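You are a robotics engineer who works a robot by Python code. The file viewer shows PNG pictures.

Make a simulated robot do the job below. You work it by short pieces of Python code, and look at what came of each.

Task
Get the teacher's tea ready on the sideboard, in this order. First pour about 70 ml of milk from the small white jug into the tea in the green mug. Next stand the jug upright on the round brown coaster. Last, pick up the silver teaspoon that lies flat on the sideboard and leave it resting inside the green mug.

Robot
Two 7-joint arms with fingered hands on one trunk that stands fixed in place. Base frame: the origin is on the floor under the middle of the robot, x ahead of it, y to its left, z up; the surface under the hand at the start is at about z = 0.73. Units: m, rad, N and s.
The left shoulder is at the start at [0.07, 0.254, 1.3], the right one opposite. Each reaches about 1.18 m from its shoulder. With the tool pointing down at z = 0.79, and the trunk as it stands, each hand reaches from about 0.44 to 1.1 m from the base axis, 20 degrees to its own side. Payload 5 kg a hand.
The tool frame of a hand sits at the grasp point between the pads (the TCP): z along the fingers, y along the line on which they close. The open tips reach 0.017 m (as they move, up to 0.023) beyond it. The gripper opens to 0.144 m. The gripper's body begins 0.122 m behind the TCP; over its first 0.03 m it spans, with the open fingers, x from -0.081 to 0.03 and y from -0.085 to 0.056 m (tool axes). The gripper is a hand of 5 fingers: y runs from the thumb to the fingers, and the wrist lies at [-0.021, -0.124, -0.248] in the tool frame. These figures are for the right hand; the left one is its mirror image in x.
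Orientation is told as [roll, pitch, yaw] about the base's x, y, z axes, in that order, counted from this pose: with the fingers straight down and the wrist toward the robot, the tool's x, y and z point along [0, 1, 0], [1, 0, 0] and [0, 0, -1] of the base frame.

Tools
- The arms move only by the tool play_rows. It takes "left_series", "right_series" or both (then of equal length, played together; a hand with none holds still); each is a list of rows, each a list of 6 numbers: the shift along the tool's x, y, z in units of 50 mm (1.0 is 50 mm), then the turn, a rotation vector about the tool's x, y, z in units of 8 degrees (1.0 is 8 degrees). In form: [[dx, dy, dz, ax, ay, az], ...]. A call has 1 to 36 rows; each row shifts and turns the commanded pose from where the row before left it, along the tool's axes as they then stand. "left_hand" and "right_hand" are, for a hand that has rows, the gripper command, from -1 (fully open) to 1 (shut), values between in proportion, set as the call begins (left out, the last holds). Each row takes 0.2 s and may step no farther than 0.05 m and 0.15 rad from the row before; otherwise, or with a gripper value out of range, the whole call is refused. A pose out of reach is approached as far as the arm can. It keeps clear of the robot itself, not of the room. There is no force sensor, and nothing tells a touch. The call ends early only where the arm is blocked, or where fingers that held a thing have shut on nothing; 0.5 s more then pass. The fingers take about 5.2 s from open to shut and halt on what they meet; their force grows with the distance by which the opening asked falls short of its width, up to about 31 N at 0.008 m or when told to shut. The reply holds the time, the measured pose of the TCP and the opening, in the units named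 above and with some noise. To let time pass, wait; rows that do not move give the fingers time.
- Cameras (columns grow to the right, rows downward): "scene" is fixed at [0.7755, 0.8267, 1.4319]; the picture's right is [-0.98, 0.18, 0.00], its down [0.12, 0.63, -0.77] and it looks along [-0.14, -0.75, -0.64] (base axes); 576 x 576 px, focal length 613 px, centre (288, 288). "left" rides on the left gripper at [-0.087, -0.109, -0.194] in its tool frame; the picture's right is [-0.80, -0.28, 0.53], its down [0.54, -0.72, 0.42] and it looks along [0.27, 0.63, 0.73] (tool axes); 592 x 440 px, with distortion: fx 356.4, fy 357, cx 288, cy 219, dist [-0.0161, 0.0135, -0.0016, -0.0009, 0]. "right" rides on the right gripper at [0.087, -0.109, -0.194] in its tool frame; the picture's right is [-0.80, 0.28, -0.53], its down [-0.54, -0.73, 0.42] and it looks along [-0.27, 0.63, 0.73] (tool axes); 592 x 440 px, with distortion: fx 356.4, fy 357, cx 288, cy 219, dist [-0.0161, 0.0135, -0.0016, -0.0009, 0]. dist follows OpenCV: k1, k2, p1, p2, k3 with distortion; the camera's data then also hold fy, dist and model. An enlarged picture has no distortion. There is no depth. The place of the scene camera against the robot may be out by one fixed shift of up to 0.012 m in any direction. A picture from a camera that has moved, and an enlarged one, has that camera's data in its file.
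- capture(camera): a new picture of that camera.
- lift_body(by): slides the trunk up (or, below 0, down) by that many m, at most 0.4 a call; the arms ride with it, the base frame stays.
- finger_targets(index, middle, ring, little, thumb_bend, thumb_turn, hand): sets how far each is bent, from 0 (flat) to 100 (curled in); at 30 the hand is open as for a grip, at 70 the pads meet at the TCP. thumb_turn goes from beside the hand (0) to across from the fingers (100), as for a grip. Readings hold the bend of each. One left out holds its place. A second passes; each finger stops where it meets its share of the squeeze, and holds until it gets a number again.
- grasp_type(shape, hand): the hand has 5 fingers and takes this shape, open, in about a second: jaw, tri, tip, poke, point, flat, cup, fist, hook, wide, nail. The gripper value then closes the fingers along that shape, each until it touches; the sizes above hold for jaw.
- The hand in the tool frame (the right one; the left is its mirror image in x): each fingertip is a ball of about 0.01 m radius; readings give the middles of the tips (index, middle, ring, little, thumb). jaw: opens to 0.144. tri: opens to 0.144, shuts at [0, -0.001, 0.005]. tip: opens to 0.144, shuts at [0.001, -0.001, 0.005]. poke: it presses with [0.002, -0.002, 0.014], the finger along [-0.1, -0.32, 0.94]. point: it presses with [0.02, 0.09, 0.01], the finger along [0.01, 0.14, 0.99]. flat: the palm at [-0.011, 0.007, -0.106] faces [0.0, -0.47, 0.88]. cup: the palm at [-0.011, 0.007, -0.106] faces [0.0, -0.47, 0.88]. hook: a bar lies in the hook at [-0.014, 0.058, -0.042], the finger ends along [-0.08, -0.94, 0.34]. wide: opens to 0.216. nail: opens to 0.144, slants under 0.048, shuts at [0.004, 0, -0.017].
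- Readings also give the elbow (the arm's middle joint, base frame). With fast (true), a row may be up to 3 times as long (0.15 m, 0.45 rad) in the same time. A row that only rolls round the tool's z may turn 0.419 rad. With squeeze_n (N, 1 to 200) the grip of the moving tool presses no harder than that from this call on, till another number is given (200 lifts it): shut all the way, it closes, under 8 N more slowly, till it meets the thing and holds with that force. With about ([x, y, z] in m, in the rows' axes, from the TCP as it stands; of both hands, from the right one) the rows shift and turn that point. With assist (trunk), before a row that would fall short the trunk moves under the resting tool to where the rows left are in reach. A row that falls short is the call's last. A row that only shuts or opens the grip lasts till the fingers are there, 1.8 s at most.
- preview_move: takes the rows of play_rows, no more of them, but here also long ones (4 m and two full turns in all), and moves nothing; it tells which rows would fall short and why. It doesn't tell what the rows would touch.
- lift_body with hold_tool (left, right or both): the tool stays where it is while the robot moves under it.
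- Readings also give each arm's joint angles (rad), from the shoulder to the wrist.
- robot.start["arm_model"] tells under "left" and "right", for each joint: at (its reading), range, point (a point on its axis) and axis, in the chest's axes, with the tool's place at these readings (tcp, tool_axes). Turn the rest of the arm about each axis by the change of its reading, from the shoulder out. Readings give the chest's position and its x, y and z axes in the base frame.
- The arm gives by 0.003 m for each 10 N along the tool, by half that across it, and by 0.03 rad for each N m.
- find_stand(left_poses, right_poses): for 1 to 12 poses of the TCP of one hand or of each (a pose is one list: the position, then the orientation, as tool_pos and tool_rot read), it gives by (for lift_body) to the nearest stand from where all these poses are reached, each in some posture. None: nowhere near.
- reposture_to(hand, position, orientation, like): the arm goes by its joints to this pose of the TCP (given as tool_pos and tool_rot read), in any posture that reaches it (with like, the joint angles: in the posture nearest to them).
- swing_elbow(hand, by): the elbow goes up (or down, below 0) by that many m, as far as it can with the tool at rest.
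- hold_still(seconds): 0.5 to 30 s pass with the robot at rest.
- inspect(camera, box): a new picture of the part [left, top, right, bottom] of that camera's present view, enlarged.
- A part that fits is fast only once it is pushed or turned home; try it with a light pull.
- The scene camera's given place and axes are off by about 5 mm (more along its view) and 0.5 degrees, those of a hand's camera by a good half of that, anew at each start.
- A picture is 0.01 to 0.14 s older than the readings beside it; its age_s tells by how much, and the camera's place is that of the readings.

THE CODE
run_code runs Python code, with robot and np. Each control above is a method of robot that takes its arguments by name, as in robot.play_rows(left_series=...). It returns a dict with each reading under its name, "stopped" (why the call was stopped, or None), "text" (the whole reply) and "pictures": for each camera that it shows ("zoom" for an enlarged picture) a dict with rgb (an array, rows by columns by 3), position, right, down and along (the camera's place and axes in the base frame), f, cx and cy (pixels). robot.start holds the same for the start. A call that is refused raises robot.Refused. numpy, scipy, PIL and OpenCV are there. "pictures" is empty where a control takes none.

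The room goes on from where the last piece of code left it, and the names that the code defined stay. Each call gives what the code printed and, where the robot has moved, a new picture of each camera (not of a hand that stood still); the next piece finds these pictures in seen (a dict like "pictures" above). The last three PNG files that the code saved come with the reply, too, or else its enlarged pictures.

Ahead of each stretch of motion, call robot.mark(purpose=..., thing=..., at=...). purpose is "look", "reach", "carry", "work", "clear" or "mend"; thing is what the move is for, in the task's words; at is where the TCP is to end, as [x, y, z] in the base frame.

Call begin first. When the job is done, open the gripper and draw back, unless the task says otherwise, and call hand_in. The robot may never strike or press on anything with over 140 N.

Request:
begin()

```text
The code runs in /workdir/runs/start0.
clock: 0.0
left_tool_pos: [0.5236, 0.4544, 1.0851]
left_tool_rot: [0.001, 0.003, 0.0]
left_grip_width: 0.1436
left_shape: jaw
left_bend: [30.0, 30.0, 30.0, 30.0, 30.0, 97.0]
left_fingertips: [[-0.0093, 0.081, 0.0047], [0.0165, 0.0821, 0.0058], [0.0389, 0.0831, 0.0007], [0.0611, 0.0803, -0.0267], [-0.0002, -0.0828, 0.0027]]
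left_joint angles: [0.007, 1.044, 0.41, 2.402, 1.073, -1.684, 0.531]
left_elbow: [0.1048, 0.6662, 1.0773]
right_tool_pos: [0.8306, -0.05, 1.1132]
right_tool_rot: [-0.003, 0.001, 0.001]
right_grip_width: 0.1438
right_shape: jaw
right_bend: [30.0, 30.0, 30.0, 30.0, 30.0, 97.0]
right_fingertips: [[0.009, 0.081, 0.005], [-0.0165, 0.0822, 0.0064], [-0.0384, 0.0827, 0.0], [-0.0613, 0.0801, -0.0267], [0.0003, -0.0828, 0.0023]]
right_joint angles: [0.977, 0.112, -0.52, 1.662, 0.269, -1.887, 0.559]
right_elbow: [0.473, -0.2892, 1.0648]
trunk travel left (down, up): [-0.398, 0.542]
chest position: [0.007, 0.0029, 1.2995]
chest axes: [[1.0, -0.0004, -0.0049], [0.0004, 1.0, -0.0022], [0.0049, 0.0022, 1.0]]
at 0 s; pictures: scene, right, left
```

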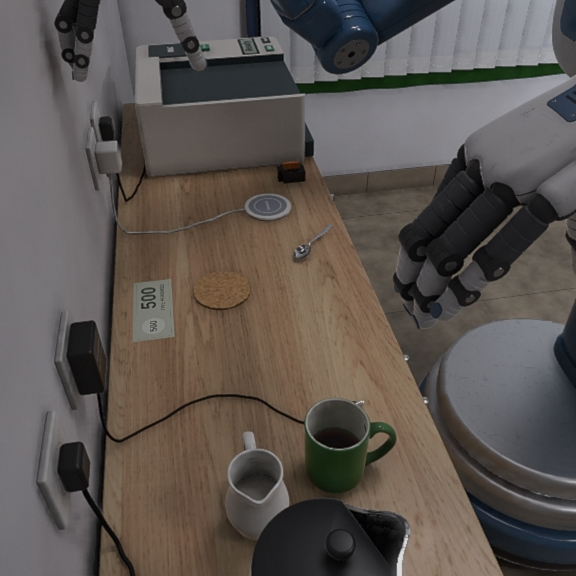

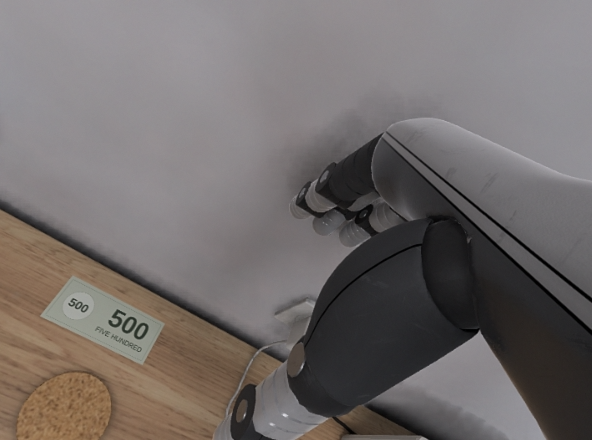

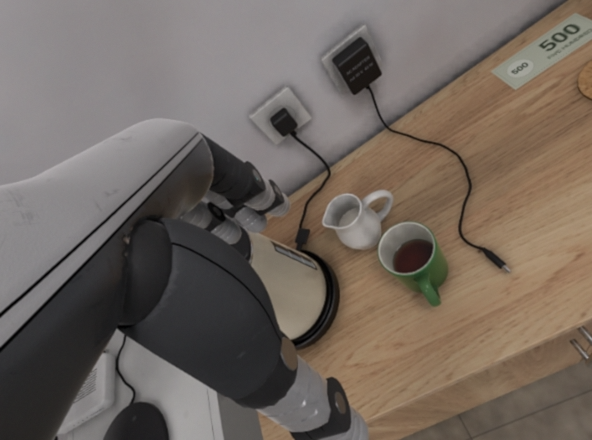

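```python
import numpy as np, cv2, json
from PIL import Image
S=robot.start
print(S.keys())
for k,v in S['pictures'].items():
    print(k,{a:(b if a!='rgb' else b.shape) for a,b in v.items()})
print(json.dumps(S['arm_model'],default=lambda o:o.tolist()))
def sv(p,name,scale=1):
    im=Image.fromarray(p['rgb'])
    if scale!=1: im=im.resize((int(im.width*scale),int(im.height*scale)),Image.LANCZOS)
    im.save(name)
z1=robot.inspect(camera='scene',box=[200,380,420,576])['pictures']['zoom']
z2=robot.inspect(camera='left',box=[290,160,470,320])['pictures']['zoom']
z3=robot.inspect(camera='scene',box=[265,195,361,291])['pictures']['zoom']
for z in (z1,z2,z3): print({a:(b if a!='rgb' else b.shape) for a,b in z.items()})
```

```text
dict_keys(['stopped', 'text', 'clock', 'left_tool_pos', 'left_tool_rot', 'left_grip_width', 'left_shape', 'left_bend', 'left_fingertips', 'left_joint angles', 'left_elbow', 'right_tool_pos', 'right_tool_rot', 'right_grip_width', 'right_shape', 'right_bend', 'right_fingertips', 'right_joint angles', 'right_elbow', 'trunk travel left (down, up)', 'chest position', 'chest axes', 'pictures', 'arm_model'])
scene {'position': array([0.7755, 0.8267, 1.4319]), 'right': array([-0.9831,  0.1831,  0.    ]), 'down': array([ 0.1173,  0.6299, -0.7678]), 'along': array([-0.1406, -0.7548, -0.6407]), 'f': 613.4, 'cx': 288.0, 'cy': 288.0, 'age_s': 0.043, 'rgb': (576, 576, 3)}
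right {'position': array([0.7234, 0.0362, 1.3077]), 'right': array([ 0.2834, -0.7958,  0.5352]), 'down': array([-0.7262, -0.5426, -0.4221]), 'along': array([ 0.6262, -0.269 , -0.7317]), 'f': 356.4, 'cx': 288.0, 'cy': 219.0, 'fy': 357.0, 'dist': array([-0.0161,  0.0135, -0.0016, -0.0009,  0.    ]), 'model': 'radial', 'age_s': 0.038, 'rgb': (440, 592, 3)}
left {'position': array([0.4147, 0.3671, 1.2785]), 'right': array([-0.2841, -0.797 , -0.5331]), 'down': array([-0.7252,  0.5424, -0.4243]), 'along': array([ 0.6272,  0.266 , -0.732 ]), 'f': 356.4, 'cx': 288.0, 'cy': 219.0, 'fy': 357.0, 'dist': array([-0.0161,  0.0135, -0.0016, -0.0009,  0.    ]), 'model': 'radial', 'age_s': 0.029, 'rgb': (440, 592, 3)}
{"left": {"at": [0.00628, 1.04388, 0.4105, 2.40192, 1.07303, -1.68389, 0.52988], "range": [[-1.15192, 2.96706], [-0.40143, 2.56563], [-2.56563, 2.56563], [0.03491, 2.51327], [-2.86234, 2.86234], [-2.00713, 2.00713], [-3.00197, 3.00197]], "point": [[0.0636, 0.1689, 0.0011], [0.0636, 0.2509, 0.0013], [0.0644, 0.3724, -0.069], [0.0983, 0.663, -0.2207], [0.2067, 0.6189, -0.139], [0.3862, 0.4707, 0.0401], [0.4197, 0.4709, -0.0035]], "axis": [[0.0, -1.0, -0.0022], [0.9999, 0.0, 0.0112], [-0.0056, -0.8654, 0.501], [0.4079, -0.4594, -0.789], [-0.6112, 0.5046, -0.6098], [-0.4011, -0.8616, -0.3109], [-0.6089, -0.0027, 0.7933]], "slides": [false, false, false, false, false, false, false], "tcp": [0.5127, 0.4503, -0.2071], "tool_axes": [[0.0002, 1.0, 0.0036], [1.0, -0.0003, 0.0089], [0.0089, 0.0036, -1.0]]}, "right": {"at": [0.97808, 0.1117, -0.52063, 1.66138, 0.26913, -1.88722, 0.55798], "range": [[-1.15192, 2.96706], [-0.40143, 2.56563], [-2.56563, 2.56563], [0.03491, 2.51327], [-2.86234, 2.86234], [-2.00713, 2.00713], [-3.00197, 3.00197]], "point": [[0.0636, -0.1745, 0.0004], [0.0636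, -0.2565, 0.0002], [0.1797, -0.272, -0.0772], [0.4692, -0.2908, -0.2334], [0.562, -0.2239, -0.1483], [0.6943, -0.0767, 0.0688], [0.7278, -0.0766, 0.0252]], "axis": [[0.0, -1.0, -0.0022], [-0.5545, 0.0018, -0.8322], [0.827, -0.1103, -0.5512], [0.1954, -0.8631, 0.4658], [0.4501, 0.5008, 0.7393], [0.42, -0.8494, 0.3197], [0.6088, 0.0024, -0.7933]], "slides": [false, false, false, false, false, false, false], "tcp": [0.8207, -0.0547, -0.1782], "tool_axes": [[0.0, 1.0, 0.0031], [1.0, 0.0, 0.0088], [0.0088, 0.0031, -1.0]]}}
{'position': array([0.7755, 0.8267, 1.4319]), 'right': array([-0.9831,  0.1831,  0.    ]), 'down': array([ 0.1173,  0.6299, -0.7678]), 'along': array([-0.1406, -0.7548, -0.6407]), 'f': 1605.9, 'cx': 230.4, 'cy': -178.0, 'age_s': 0.043, 'rgb': (576, 576, 3)}
{'position': array([0.4147, 0.3671, 1.2785]), 'right': array([-0.2841, -0.797 , -0.5331]), 'down': array([-0.7252,  0.5424, -0.4243]), 'along': array([ 0.6272,  0.266 , -0.732 ]), 'f': 985.5, 'cx': 39.8, 'cy': 162.9, 'age_s': 0.029, 'rgb': (444, 592, 3)}
{'position': array([0.7755, 0.8267, 1.4319]), 'right': array([-0.9831,  0.1831,  0.    ]), 'down': array([ 0.1173,  0.6299, -0.7678]), 'along': array([-0.1406, -0.7548, -0.6407]), 'f': 3680.2, 'cx': 138.0, 'cy': 558.0, 'age_s': 0.043, 'rgb': (576, 576, 3)}
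at 0 s; pictures: 002_zoom.png, 003_zoom.png, 004_zoom.png
```

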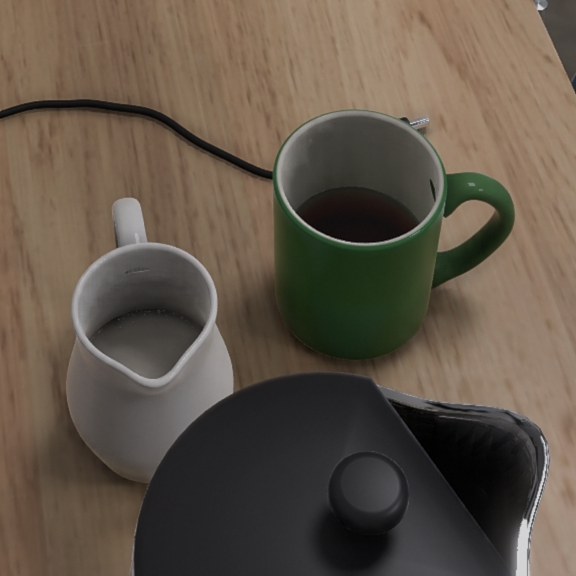

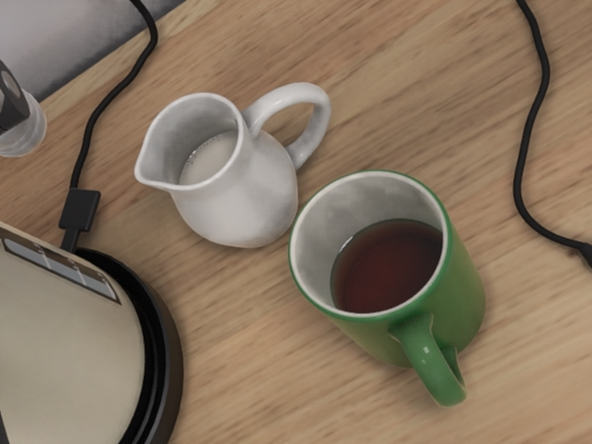

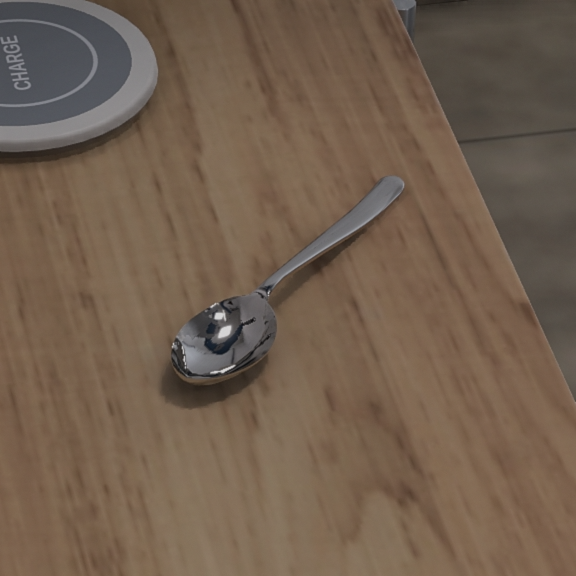

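```python
def ray(p,u,v):
    if 'dist' in p and p.get('dist') is not None:
        K=np.array([[p['f'],0,p['cx']],[0,p.get('fy',p['f']),p['cy']],[0,0,1.]])
        x,y=cv2.undistortPoints(np.array([[[u,v]]],float),K,np.array(p['dist']))[0,0]
    else:
        x=(u-p['cx'])/p['f']; y=(v-p['cy'])/p.get('fy',p['f'])
    d=x*np.array(p['right'])+y*np.array(p['down'])+np.array(p['along'])
    return np.array(p['position']),d/np.linalg.norm(d)
def onz(p,u,v,z):
    o,d=ray(p,u,v); return o+d*(z-o[2])/d[2]
def proj(p,P):
    P=np.atleast_2d(P)-np.array(p['position'])
    x=P@p['right']/(P@p['along']); y=P@p['down']/(P@p['along'])
    if 'dist' in p and p.get('dist') is not None:
        k1,k2,p1,p2,k3=p['dist']; r2=x*x+y*y; s=1+k1*r2+k2*r2**2+k3*r2**3
        x,y=x*s+2*p1*x*y+p2*(r2+2*x*x), y*s+p1*(r2+2*y*y)+2*p2*x*y
    return np.stack([p['cx']+p['f']*x,p['cy']+p.get('fy',p['f'])*y],1)
def tri(*rs):
    A=np.zeros((3,3));b=np.zeros(3)
    for o,d in rs:
        M=np.eye(3)-np.outer(d,d);A+=M;b+=M@o
    P=np.linalg.solve(A,b)
    return P,[float(np.linalg.norm(np.cross(P-o,d))) for o,d in rs]
np.set_printoptions(precision=4,suppress=True,linewidth=160)
zj_s=robot.inspect(camera='scene',box=[200,425,320,545])['pictures']['zoom']
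zj_l=robot.inspect(camera='left',box=[310,180,410,255])['pictures']['zoom']
zm_l=robot.inspect(camera='left',box=[355,215,480,310])['pictures']['zoom']
print(tri(ray(z1,153,385),ray(z2,136,177)))
```

```text
(array([0.7412, 0.4751, 0.8415]), [0.0007204775575289944, 0.0007204775575290855])
at 0 s; pictures: 005_zoom.png, 006_zoom.png, 007_zoom.png
```

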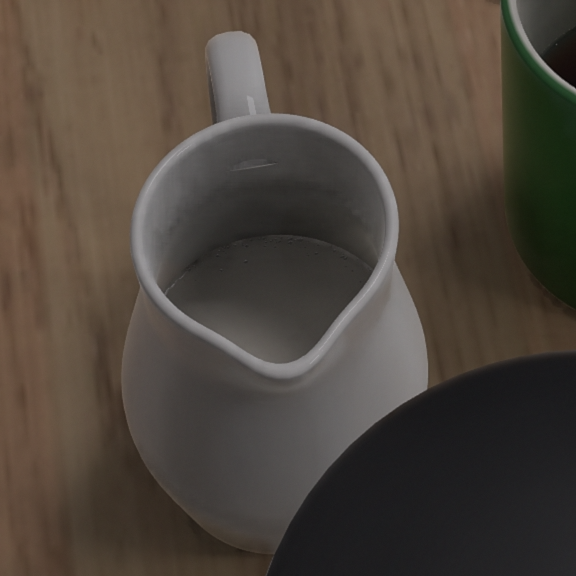

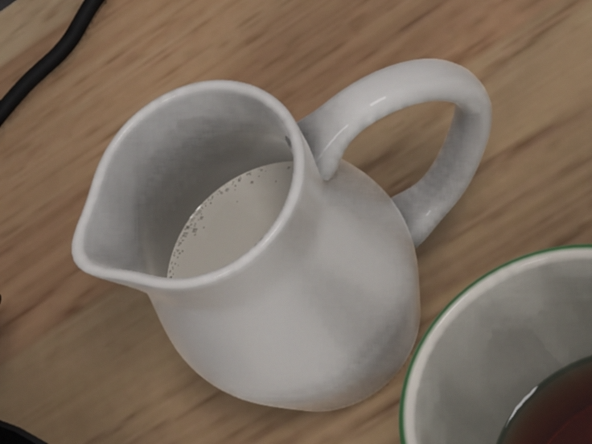

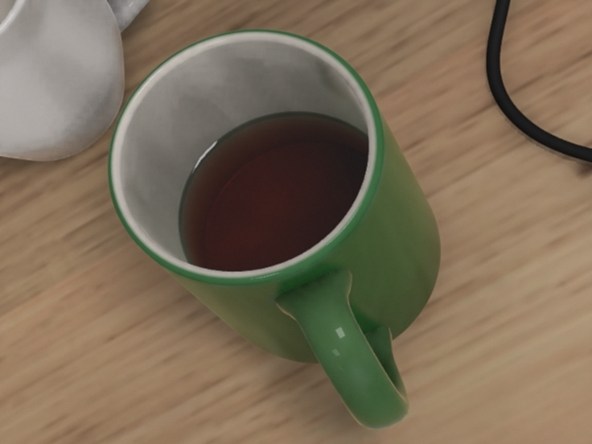

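```python
sc=S['pictures']['scene']; lc=S['pictures']['left']; rc=S['pictures']['right']
zb_s=robot.inspect(camera='scene',box=[120,240,260,380])['pictures']['zoom']
zb_l=robot.inspect(camera='left',box=[470,0,592,100])['pictures']['zoom']
zb_r=robot.inspect(camera='right',box=[0,270,220,440])['pictures']['zoom']
```

```text
at 0 s; pictures: 008_zoom.png, 009_zoom.png, 010_zoom.png
```

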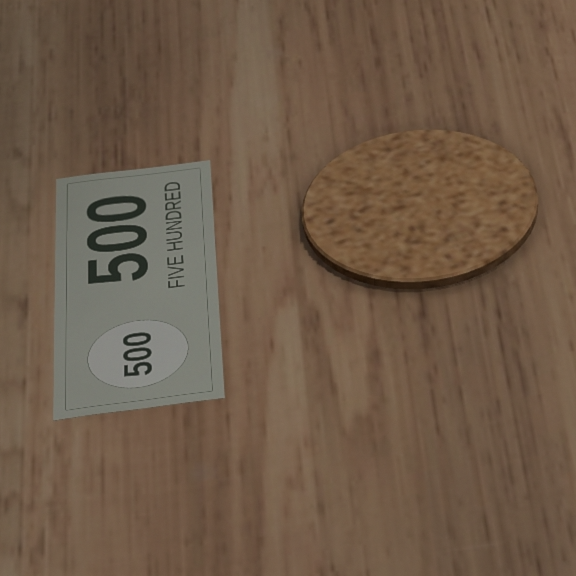

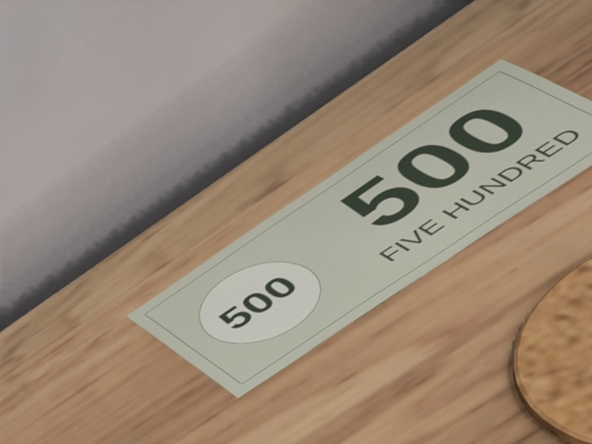

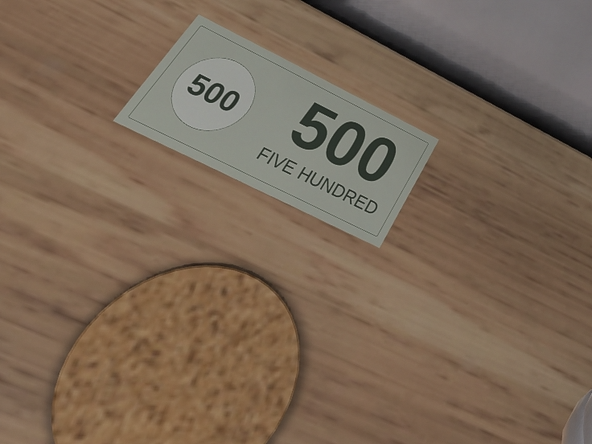

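```python
cs={'TL':((53,420),(127,318),(199,15)),'BL':((225,398),(238,398),(113,122)),'TR':((56,179),(501,59),(438,140)),'BR':((210,160),None,(380,248))}
for k,(a,b,c) in cs.items():
    rs=[ray(zb_s,*a)]+([ray(zb_l,*b)] if b else [])+[ray(zb_r,*c)]
    print(k,tri(*rs))
    if b: print('   l+r',tri(rs[1],rs[2]),' s+l',tri(rs[0],rs[1]))
    print('   z=.73', onz(zb_s,*a,.73), onz(zb_l,*b,.73) if b else None, onz(zb_r,*c,.73))
from scipy.optimize import least_squares
def fitc(views,z0,fixz=None):
    def res(x):
        out=[]
        z=x[2] if fixz is None else fixz
        for p,pts in views:
            for u,v in pts:
                P=onz(p,u,v,z); out.append(np.hypot(P[0]-x[0],P[1]-x[1])-x[3])
        return np.array(out)
    P=np.mean([onz(views[0][0],u,v,z0) for u,v in views[0][1]],0)
    r=least_squares(res,[P[0],P[1],z0,.04]); return r.x,np.abs(r.fun).max()
mug_s=[(273,178),(285,139),(320,115),(360,110),(400,119),(433,146),(447,185),(436,220),(400,243),(360,247),(320,238),(288,213)]
mug_l=[(109,165),(125,105),(170,57),(250,30),(320,45),(365,85),(384,145),(368,205),(320,256),(235,282),(165,264),(125,222)]
print('mug rim',fitc([(z1,mug_s),(zm_l,mug_l)],.83))
jug_s=[(132,230),(148,180),(190,137),(265,114),(330,126),(380,168),(399,225),(390,268),(140,275)]
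jug_l=[(100,165),(130,118),(175,90),(220,80),(265,92),(296,125),(306,170),(294,215),(262,255),(215,283)]
print('jug rim',fitc([(zj_s,jug_s),(zj_l,jug_l)],.83))
print('usb',tri(ray(z1,429,121),ray(lc,510,270)))
```

```text
TL (array([0.8929, 0.1031, 0.7409]), [0.0033406189329446517, 0.005322336063371907, 0.0033842795282630006])
   l+r (array([0.8991, 0.1028, 0.7306]), [0.0021929083999915003, 0.002192908399991433])  s+l (array([0.8884, 0.1101, 0.748 ]), [0.0024825305877840074, 0.0024825305877839545])
   z=.73 [0.8928 0.088  0.73  ] [0.9017 0.1037 0.73  ] [0.8976 0.1013 0.73  ]
BL (array([0.8277, 0.1034, 0.7416]), [0.003567905186230338, 0.005368035895861248, 0.0036775958562137697])
   l+r (array([0.8329, 0.103 , 0.732 ]), [0.0026308947018853185, 0.002630894701885381])  s+l (array([0.8234, 0.1113, 0.7498]), [0.0019823595133114783, 0.0019823595133114185])
   z=.73 [0.8258 0.0879 0.73  ] [0.8367 0.1036 0.73  ] [0.8313 0.1013 0.73  ]
TR (array([ 0.8924, -0.0434,  0.7426]), [0.0033765132913610497, 0.005711667601621816, 0.0033820642661619256])
   l+r (array([ 0.8989, -0.0465,  0.7315]), [0.002682116150280309, 0.0026821161502803095])  s+l (array([ 0.8879, -0.0342,  0.7498]), [0.0028487083651345113, 0.0028487083651345343])
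   z=.73 [ 0.8926 -0.0636  0.73  ] [ 0.9025 -0.046   0.73  ] [ 0.8974 -0.0485  0.73  ]
BR (array([ 0.8269, -0.0467,  0.7446]), [0.0021496945007551172, 0.0021496945007551944])
   z=.73 [ 0.8258 -0.0646  0.73  ] None [ 0.8318 -0.0492  0.73  ]
mug rim (array([0.6343, 0.3884, 0.8416, 0.0384]), np.float64(0.0019625052318489253))
jug rim (array([0.7394, 0.4378, 0.8428, 0.0305]), np.float64(0.0008098747786056716))
usb (array([0.571 , 0.2974, 0.7602]), [0.0025253192050161623, 0.002525319205016249])
at 0 s; pictures: none, as the robot has not moved
```

```python
from scipy.spatial.transform import Rotation as Ro
R0=np.array([[0,1,0],[1,0,0],[0,0,-1.]]).T
def Rof(rpy): return Ro.from_euler('xyz',rpy).as_matrix()@R0
def rpyof(R): return Ro.from_matrix(R@R0.T).as_euler('xyz')
def pose(r,h): return np.array(r[h+'_tool_pos']),Rof(r[h+'_tool_rot'])
def tips(r,h):
    p,R=pose(r,h); return p+np.array(r[h+'_fingertips'])@R.T
def draw(p,P,name,rad=None,col=(255,0,0),gain=1.0,scale=1):
    im=np.clip(p['rgb'].astype(float)*gain,0,255).astype(np.uint8).copy()
    if scale!=1: im=cv2.resize(im,None,fx=scale,fy=scale,interpolation=cv2.INTER_CUBIC)
    P=np.atleast_2d(P)
    for Q,(u,v) in zip(P,proj(p,P)*scale):
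        if not(abs(u)<5000 and abs(v)<5000): continue
        if rad: cv2.circle(im,(int(round(u)),int(round(v))),int(scale*rad*p['f']/((Q-p['position'])@p['along'])),col,1)
        cv2.circle(im,(int(round(u)),int(round(v))),1,col,-1)
    Image.fromarray(im).save(name)
zf_l=robot.inspect(camera='scene',box=[380,240,476,336])['pictures']['zoom']
zf_r=robot.inspect(camera='scene',box=[50,0,220,110])['pictures']['zoom']
draw(zf_l,tips(S,'left'),'a.png',.01,gain=1.5); draw(zf_r,tips(S,'right'),'b.png',.01,gain=1.5,scale=2)
zf_ll=robot.inspect(camera='left',box=[180,155,310,255])['pictures']['zoom']
draw(zf_ll,tips(S,'left'),'c.png',.01,gain=1.3)
print(proj(zf_l,tips(S,'left')),proj(zf_r,tips(S,'right')),proj(zf_ll,tips(S,'left')))
```

```text
[[ 120.1544  354.1517]
 [ 170.5845  478.7099]
 [ 222.9864  562.5462]
 [ 332.9909  523.842 ]
 [1187.1165  249.7187]] [[ 85.1354 280.9308]
 [ 87.6456 261.0888]
 [ 86.9996 226.7752]
 [ 83.389  143.555 ]
 [488.494  238.7178]] [[ 429.3724  221.3969]
 [ 321.4525  296.8708]
 [ 211.5146  346.1242]
 [  17.8707  362.9765]
 [ 725.709  1248.3542]]
at 0 s; pictures: a.png, b.png, c.png
```

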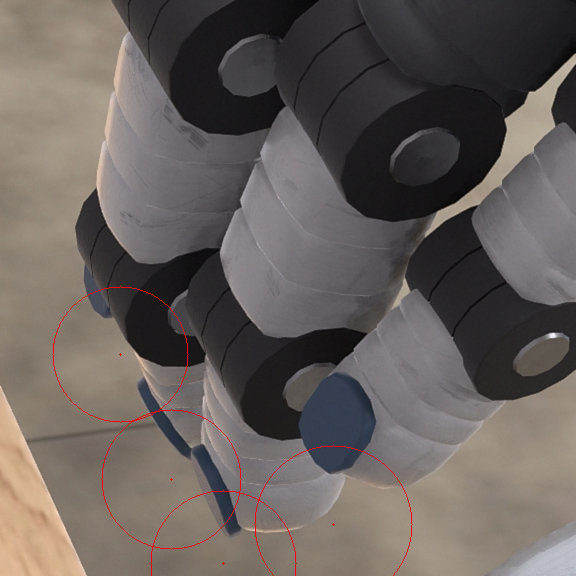

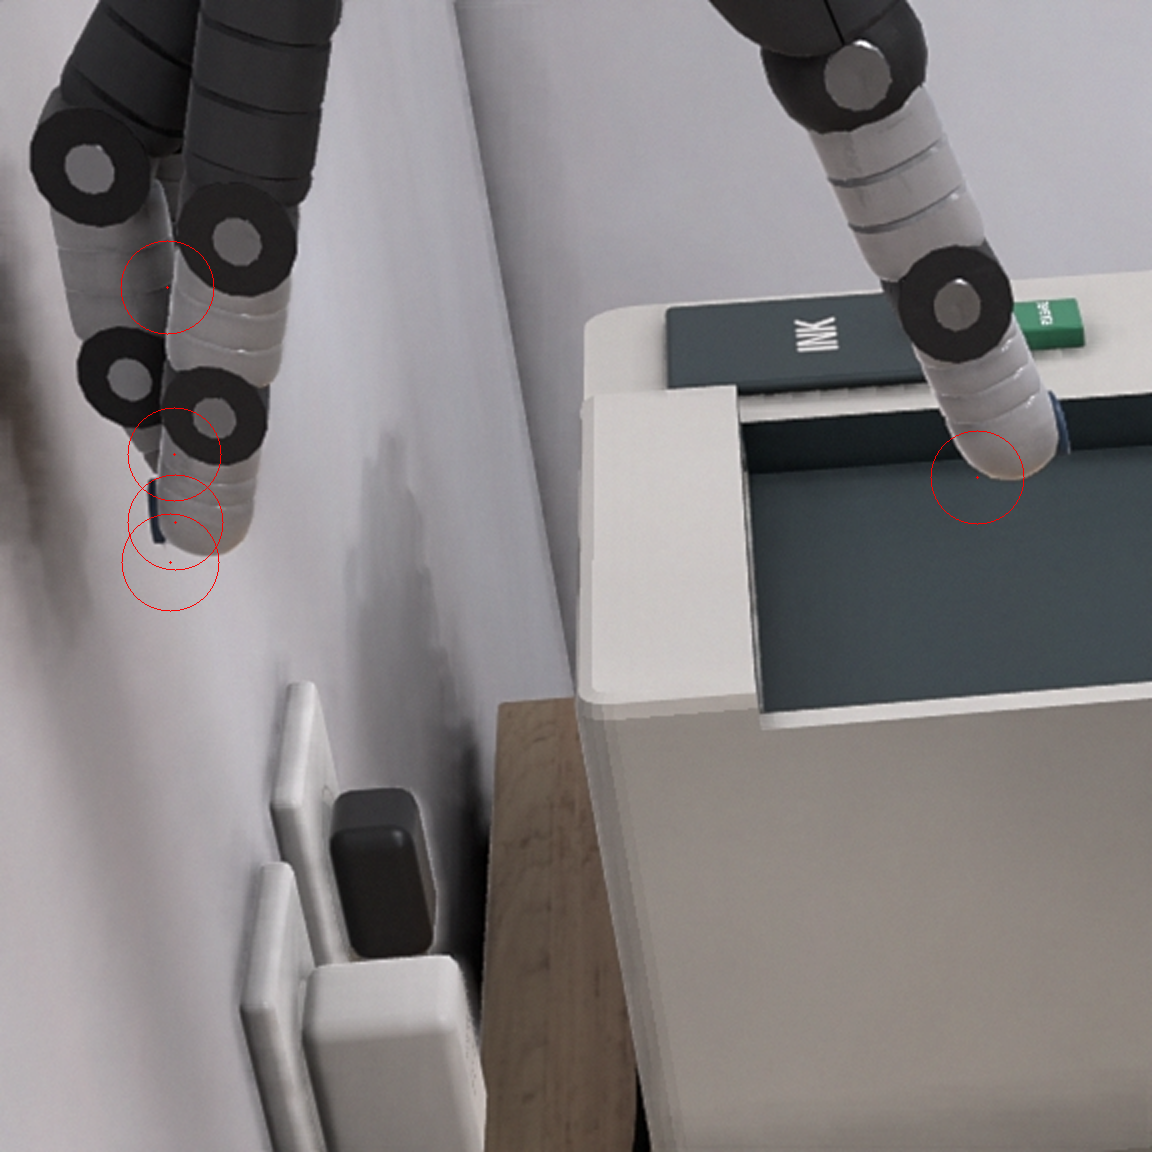

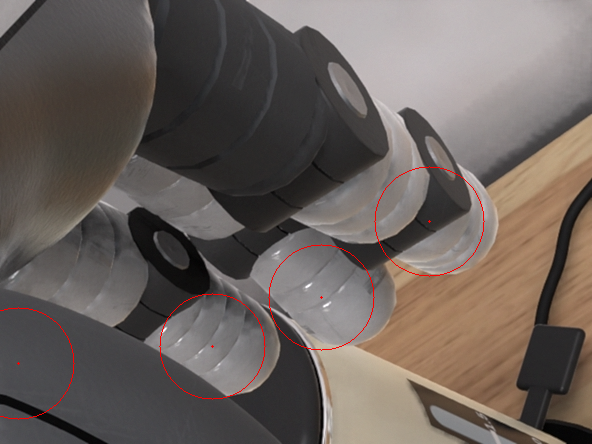

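```python
zf_rr=robot.inspect(camera='right',box=[275,160,405,260])['pictures']['zoom']
draw(zf_rr,tips(S,'right'),'a.png',.01,gain=1.5)
print(proj(zf_rr,tips(S,'right')))
zk_l=robot.inspect(camera='left',box=[230,10,530,300])['pictures']['zoom']
zk_s=robot.inspect(camera='scene',box=[20,290,306,576])['pictures']['zoom']
sv(zk_l,'b.png',2); sv(zk_s,'c.png',2)
```

```text
[[ 108.0232  202.9476]
 [ 214.2757  277.5412]
 [ 326.3594  324.4794]
 [ 520.1529  344.4662]
 [-195.5401 1233.0682]]
at 0 s; pictures: a.png, b.png, c.png
```

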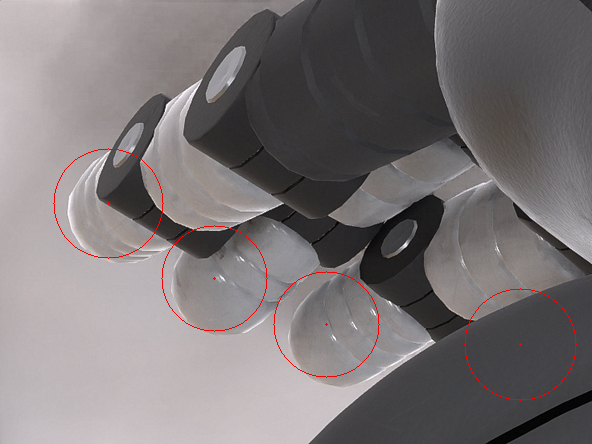

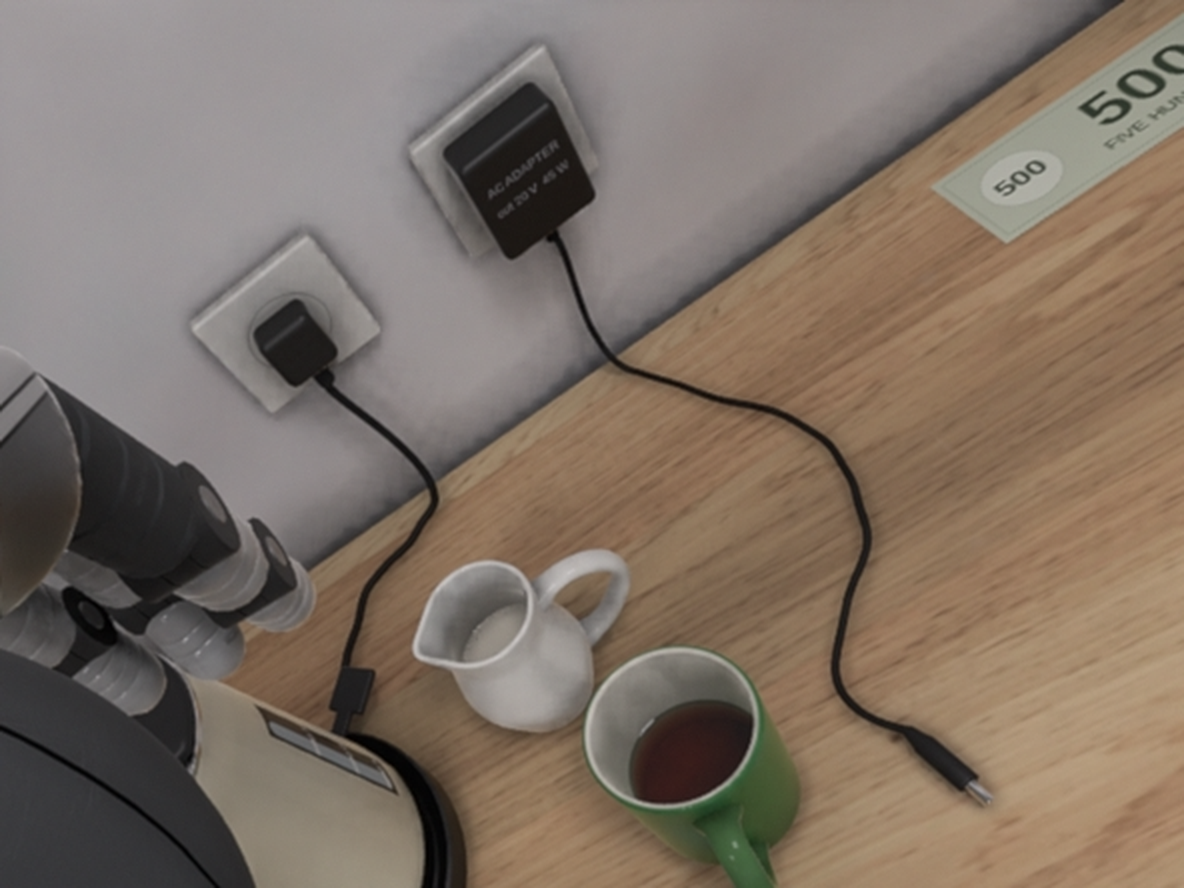

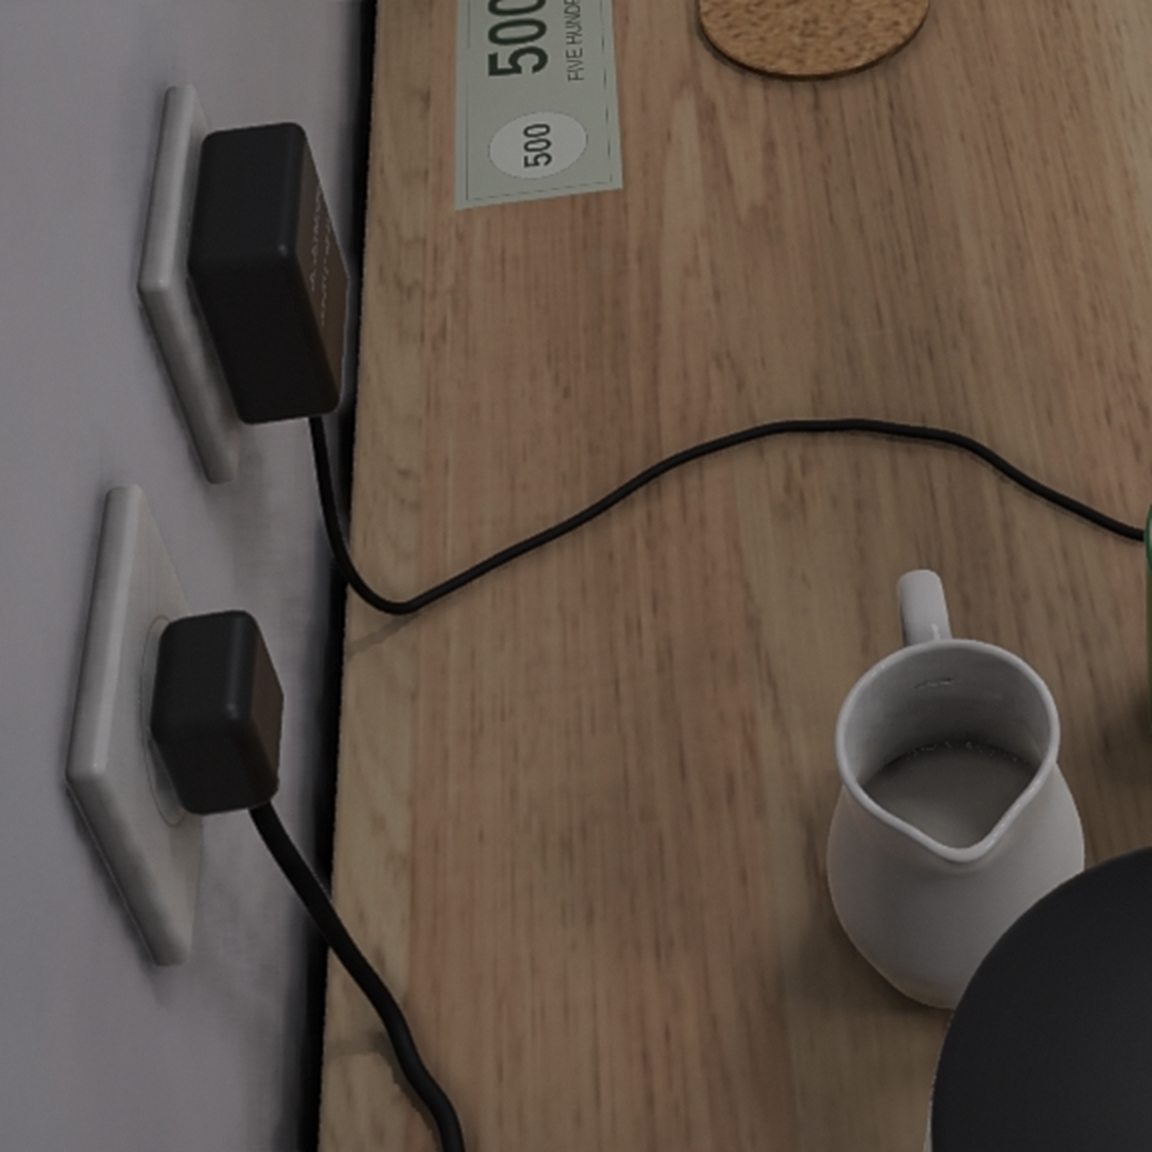

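```python
def corr(p,c):
    q=dict(p); M=np.stack([p['right'],p['down'],p['along']],1)
    q['position']=np.array(p['position'])+M@c[:3]
    M2=M@Ro.from_rotvec(c[3:6]).as_matrix()
    q['right'],q['down'],q['along']=M2.T
    return q
TLs=tips(S,'left');TRs=tips(S,'right')
known=[('s',zf_r,TRs[0],(102.5,254.5),.001),('s',zf_r,TRs[4],(505,216),.001),('s',zf_l,TLs[3],(392,412),.001),('s',zf_l,TLs[2],(275,460),.001),
('l',zf_ll,TLs[0],(443,221),.0008),('l',zf_ll,TLs[1],(342,295),.0008),('l',zf_ll,TLs[2],(228,343),.0008),
('r',zf_rr,TRs[0],(122,209),.0008),('r',zf_rr,TRs[1],(224,283),.0008),('r',zf_rr,TRs[2],(341,333),.0008)]
table=[[('s',zb_s,a)]+([('l',zb_l,b)] if b else [])+[('r',zb_r,c)] for a,b,c in cs.values()]
free=[[('s',zj_s,(283,372)),('l',zj_l,(78,254))]]
circs=[[('s',z1,mug_s),('l',zm_l,mug_l)],[('s',zj_s,jug_s),('l',zj_l,jug_l)]]
def rres(p,P,uv):
    o,d=ray(p,*uv); e=(P-o)-d*((P-o)@d); return [e@p['right'],e@p['down']]
def bundle():
    def res(x):
        C={'s':x[0:6],'l':x[6:12],'r':x[12:18]}; zt=x[18]; out=[]
        out+=list(C['s'][:3]/.008)+list(C['s'][3:]/.006)
        for k in 'lr': out+=list(C[k][:3]/.0025)+list(C[k][3:]/.0045)
        out.append((zt-.73)/.005)
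        for c,p,P,uv,s in known: out+=list(np.array(rres(corr(p,C[c]),P,uv))/s)
        i=19
        for t in table:
            P=np.array([x[i],x[i+1],zt]); i+=2
            for c,p,uv in t: out+=list(np.array(rres(corr(p,C[c]),P,uv))/.0006)
        for t in free:
            P=x[i:i+3]; i+=3
            for c,p,uv in t: out+=list(np.array(rres(corr(p,C[c]),P,uv))/.0008)
        for t in circs:
            q=x[i:i+4]; i+=4
            for c,p,pts in t:
                pc=corr(p,C[c])
                for uv in pts:
                    P=onz(pc,*uv,q[2]); out.append((np.hypot(*(P[:2]-q[:2]))-q[3])/.0008)
        return np.array(out)
    x0=[0]*18+[.73]
    for t in table: x0+=list(onz(t[0][1],*t[0][2],.73)[:2])
    for t in free: x0+=list(tri(*[ray(p,*uv) for c,p,uv in t])[0])
    x0+=[.634,.388,.84,.038,.739,.438,.84,.03]
    r=least_squares(res,x0,x_scale=.001)
    return r
r=bundle(); x=r.x
print(x[:18].reshape(3,6),x[18],x[19:],r.cost,np.sqrt(np.diag(np.linalg.inv(r.jac.T@r.jac)))[18:])
CC={'scene':x[0:6],'left':x[6:12],'right':x[12:18]}
```

```text
[[-0.0085  0.0142 -0.0018  0.0023  0.0016  0.0027]
 [-0.0033  0.     -0.0029 -0.0017  0.0019  0.0026]
 [-0.0021 -0.0005  0.001   0.0035  0.0001  0.0039]] 0.7318158709193823 [ 0.8995  0.1046  0.8337  0.1047  0.8992 -0.0448  0.8335 -0.0454  0.7506  0.4794  0.8296  0.6417  0.3909  0.8258  0.0395  0.749   0.4421  0.8295  0.0312] 13.565558120414217 [0.002  0.0015 0.0015 0.0013 0.0014 0.0014 0.0017 0.0014 0.0017 0.0013 0.001  0.0018 0.0009 0.0008 0.0015 0.0002 0.0011 0.0008 0.0015 0.0003]
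at 0 s; pictures: none, as the robot has not moved
```

```python
ZT=.7315
cS=lambda p:corr(p,CC['scene']); cL=lambda p:corr(p,CC['left']); cR=lambda p:corr(p,CC['right'])
JC=np.array([.749,.4421]); MC=np.array([.6417,.3909])
# coaster
print('coaster',fitc([(cS(zb_s),[(303,210),(325,165),(370,140),(430,129),(490,140),(528,168),(538,198),(522,238),(470,273),(410,282),(350,270),(315,243)]),(cR(zb_r),[(53,400),(75,340),(130,287),(200,265),(260,281),(293,325),(298,370),(280,425)])],.735))
# tea
print('tea',fitc([(cS(z1),[(296,210),(315,195),(350,186),(385,194),(408,208),(420,222)]),(cL(zm_l),[(186,258),(179,220),(188,180),(215,142),(255,118),(295,111),(335,118),(366,135)])],.78))
print('mug inner',fitc([(cS(z1),[(282,180),(295,142),(325,122),(360,117),(400,126),(428,150),(439,185),(428,216),(398,237),(360,242),(322,233),(294,210)]),(cL(zm_l),[(122,165),(136,112),(178,66),(250,41),(315,54),(354,90),(369,145),(354,198),(312,247),(238,271),(172,255),(136,218)])],.826))
print('milk',fitc([(cS(zj_s),[(166,293),(190,265),(230,243),(280,235),(330,243),(372,268)]),(cL(zj_l),[(168,275),(176,238),(200,205),(235,178),(265,165),(291,162)])],.79))
# handle in the plane through axis
def onplane(p,u,v,P0,n):
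    o,d=ray(p,u,v); return o+d*((P0-o)@n)/(d@n)
print('handle top from scene', [onz(cS(zj_s),232,33,z) for z in (.81,.815,.82,.825)])
sd=np.array([.7506-.749,.4794-.4421,0]); sd/=np.linalg.norm(sd); print(sd)
nrm=np.array([sd[1],-sd[0],0]); J0=np.array([*JC,ZT])
for uv in [(318,150),(345,115),(385,88),(430,80),(465,92),(474,125),(462,165),(435,200),(408,222)]:
    P=onplane(cL(zj_l),*uv,J0,nrm); print(uv,P,(P-J0)@sd,P[2]-ZT)
# silhouette: min distance of rays to axis vs z
sil=[(cS(zj_s),[(139,292),(128,330),(121,380),(126,420),(143,460),(170,497),(200,525),(235,546),(268,554),(397,268),(412,300),(424,340),(428,375)]),
(cL(zj_l),[(150,297),(160,322),(180,355),(210,382),(245,400),(290,409),(325,411),(360,403),(395,378),(415,340),(420,300),(416,250),(400,210),(375,180),(345,160)])]
import matplotlib; matplotlib.use('Agg'); import matplotlib.pyplot as plt
plt.figure(figsize=(7,9))
zz=np.linspace(0,.1,101)
for (p,pts),c in zip(sil,'rb'):
    for uv in pts:
        plt.plot([np.hypot(*(onz(p,*uv,ZT+z)[:2]-JC)) for z in zz],zz,c,lw=.5)
plt.xlim(0,.06);plt.grid();plt.gca().set_aspect(1);plt.savefig('a.png')
```

```text
coaster (array([0.7463, 0.0076, 0.7378, 0.05  ]), np.float64(0.00086811474061433))
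tea (array([0.6415, 0.3913, 0.7736, 0.0345]), np.float64(0.0004306929711678509))
mug inner (array([0.6417, 0.391 , 0.8251, 0.0358]), np.float64(0.0008757857031274005))
milk (array([0.7485, 0.4426, 0.7794, 0.0316]), np.float64(0.0004540186382182079))
handle top from scene [array([0.7478, 0.3716, 0.81  ]), array([0.7482, 0.3754, 0.815 ]), array([0.7485, 0.3791, 0.82  ]), array([0.7488, 0.3829, 0.825 ])]
[0.0429 0.9991 0.    ]
(318, 150) [0.7477 0.4112 0.8136] -0.03089149472749817 0.08206360095648313
(345, 115) [0.7472 0.3999 0.8209] -0.042270769899471095 0.0893943646706733
(385, 88) [0.7467 0.3874 0.822 ] -0.054732645633151646 0.0904713620190003
(430, 80) [0.7462 0.3769 0.8146] -0.06524531848329794 0.08307536926552272
(465, 92) [0.746  0.3713 0.8015] -0.07083626743197999 0.07002727953670584
(474, 125) [0.7461 0.3743 0.7857] -0.06783468065412124 0.05424578899283761
(462, 165) [0.7465 0.3832 0.7716] -0.058959513942129144 0.04007891844837008
(435, 200) [0.747  0.3949 0.763 ] -0.04720452146606931 0.03151096002968545
(408, 222) [0.7474 0.4047 0.7602] -0.037400115661454826 0.02865607259149172
Traceback (most recent call last):
  File "code8", line 22, in <module>
    import matplotlib; matplotlib.use('Agg'); import matplotlib.pyplot as plt
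    ^^^^^^^^^^^^^^^^^
ModuleNotFoundError: No module named 'matplotlib'
at 0 s; pictures: none, as the robot has not moved
```

```python
zz=np.arange(0,.1,.004)
for z in zz:
    print(round(z,3),[round(min(np.hypot(*(onz(p,*uv,ZT+z)[:2]-JC)) for uv in pts),4) for p,pts in [(sil[0][0],sil[0][1][:9]),(sil[0][0],sil[0][1][9:]),(sil[1][0],sil[1][1][:8]),(sil[1][0],sil[1][1][8:])]])
# kettle
zk2=robot.inspect(camera='left',box=[0,180,360,440])['pictures']['zoom']; sv(zk2,'a.png',2)
print('kettle base',fitc([(cL(z2),[(85,248),(120,262),(150,292),(170,335),(174,380),(165,420)])],.75,fixz=.75))
print('wall/edges',[onz(cS(sc),*uv,ZT) for uv in [(100,560),(110,350),(118,200),(500,565),(400,350),(330,200)]])
```

```text
0.0 [np.float64(0.0271), np.float64(0.0432), np.float64(0.0274), np.float64(0.0271)]
0.004 [np.float64(0.0287), np.float64(0.0421), np.float64(0.029), np.float64(0.0289)]
0.008 [np.float64(0.0302), np.float64(0.041), np.float64(0.0303), np.float64(0.0302)]
0.012 [np.float64(0.0317), np.float64(0.0402), np.float64(0.0315), np.float64(0.0316)]
0.016 [np.float64(0.033), np.float64(0.0394), np.float64(0.0329), np.float64(0.0331)]
0.02 [np.float64(0.0342), np.float64(0.0388), np.float64(0.0344), np.float64(0.0347)]
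0.024 [np.float64(0.0354), np.float64(0.0383), np.float64(0.0355), np.float64(0.0357)]
0.028 [np.float64(0.0362), np.float64(0.0379), np.float64(0.0363), np.float64(0.0367)]
0.032 [np.float64(0.0371), np.float64(0.0377), np.float64(0.0369), np.float64(0.0375)]
0.036 [np.float64(0.0374), np.float64(0.0377), np.float64(0.0372), np.float64(0.0378)]
0.04 [np.float64(0.0372), np.float64(0.0373), np.float64(0.0373), np.float64(0.0376)]
0.044 [np.float64(0.0365), np.float64(0.0369), np.float64(0.037), np.float64(0.037)]
0.048 [np.float64(0.0356), np.float64(0.036), np.float64(0.0362), np.float64(0.0361)]
0.052 [np.float64(0.035), np.float64(0.0352), np.float64(0.0353), np.float64(0.0353)]
0.056 [np.float64(0.034), np.float64(0.0342), np.float64(0.0343), np.float64(0.0348)]
0.06 [np.float64(0.0329), np.float64(0.0331), np.float64(0.0331), np.float64(0.0344)]
0.064 [np.float64(0.032), np.float64(0.0322), np.float64(0.032), np.float64(0.0343)]
0.068 [np.float64(0.0313), np.float64(0.0314), np.float64(0.0312), np.float64(0.0345)]
0.072 [np.float64(0.0308), np.float64(0.0309), np.float64(0.0307), np.float64(0.0348)]
0.076 [np.float64(0.0305), np.float64(0.0305), np.float64(0.0304), np.float64(0.0354)]
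0.08 [np.float64(0.0304), np.float64(0.0304), np.float64(0.0304), np.float64(0.0362)]
0.084 [np.float64(0.0306), np.float64(0.0305), np.float64(0.0307), np.float64(0.0372)]
0.088 [np.float64(0.0309), np.float64(0.0308), np.float64(0.0312), np.float64(0.0383)]
0.092 [np.float64(0.0315), np.float64(0.0313), np.float64(0.032), np.float64(0.0396)]
0.096 [np.float64(0.0323), np.float64(0.032), np.float64(0.0331), np.float64(0.0411)]
kettle base (array([0.711 , 0.6177, 0.8145, 0.0952]), np.float64(0.0006983691976096829))
wall/edges [array([0.9351, 0.4585, 0.7315]), array([0.9351, 0.1157, 0.7315]), array([ 0.9332, -0.3382,  0.7315]), array([0.4862, 0.5496, 0.7315]), array([0.4874, 0.2009, 0.7315]), array([ 0.4894, -0.2533,  0.7315])]
at 0 s; pictures: a.png
```

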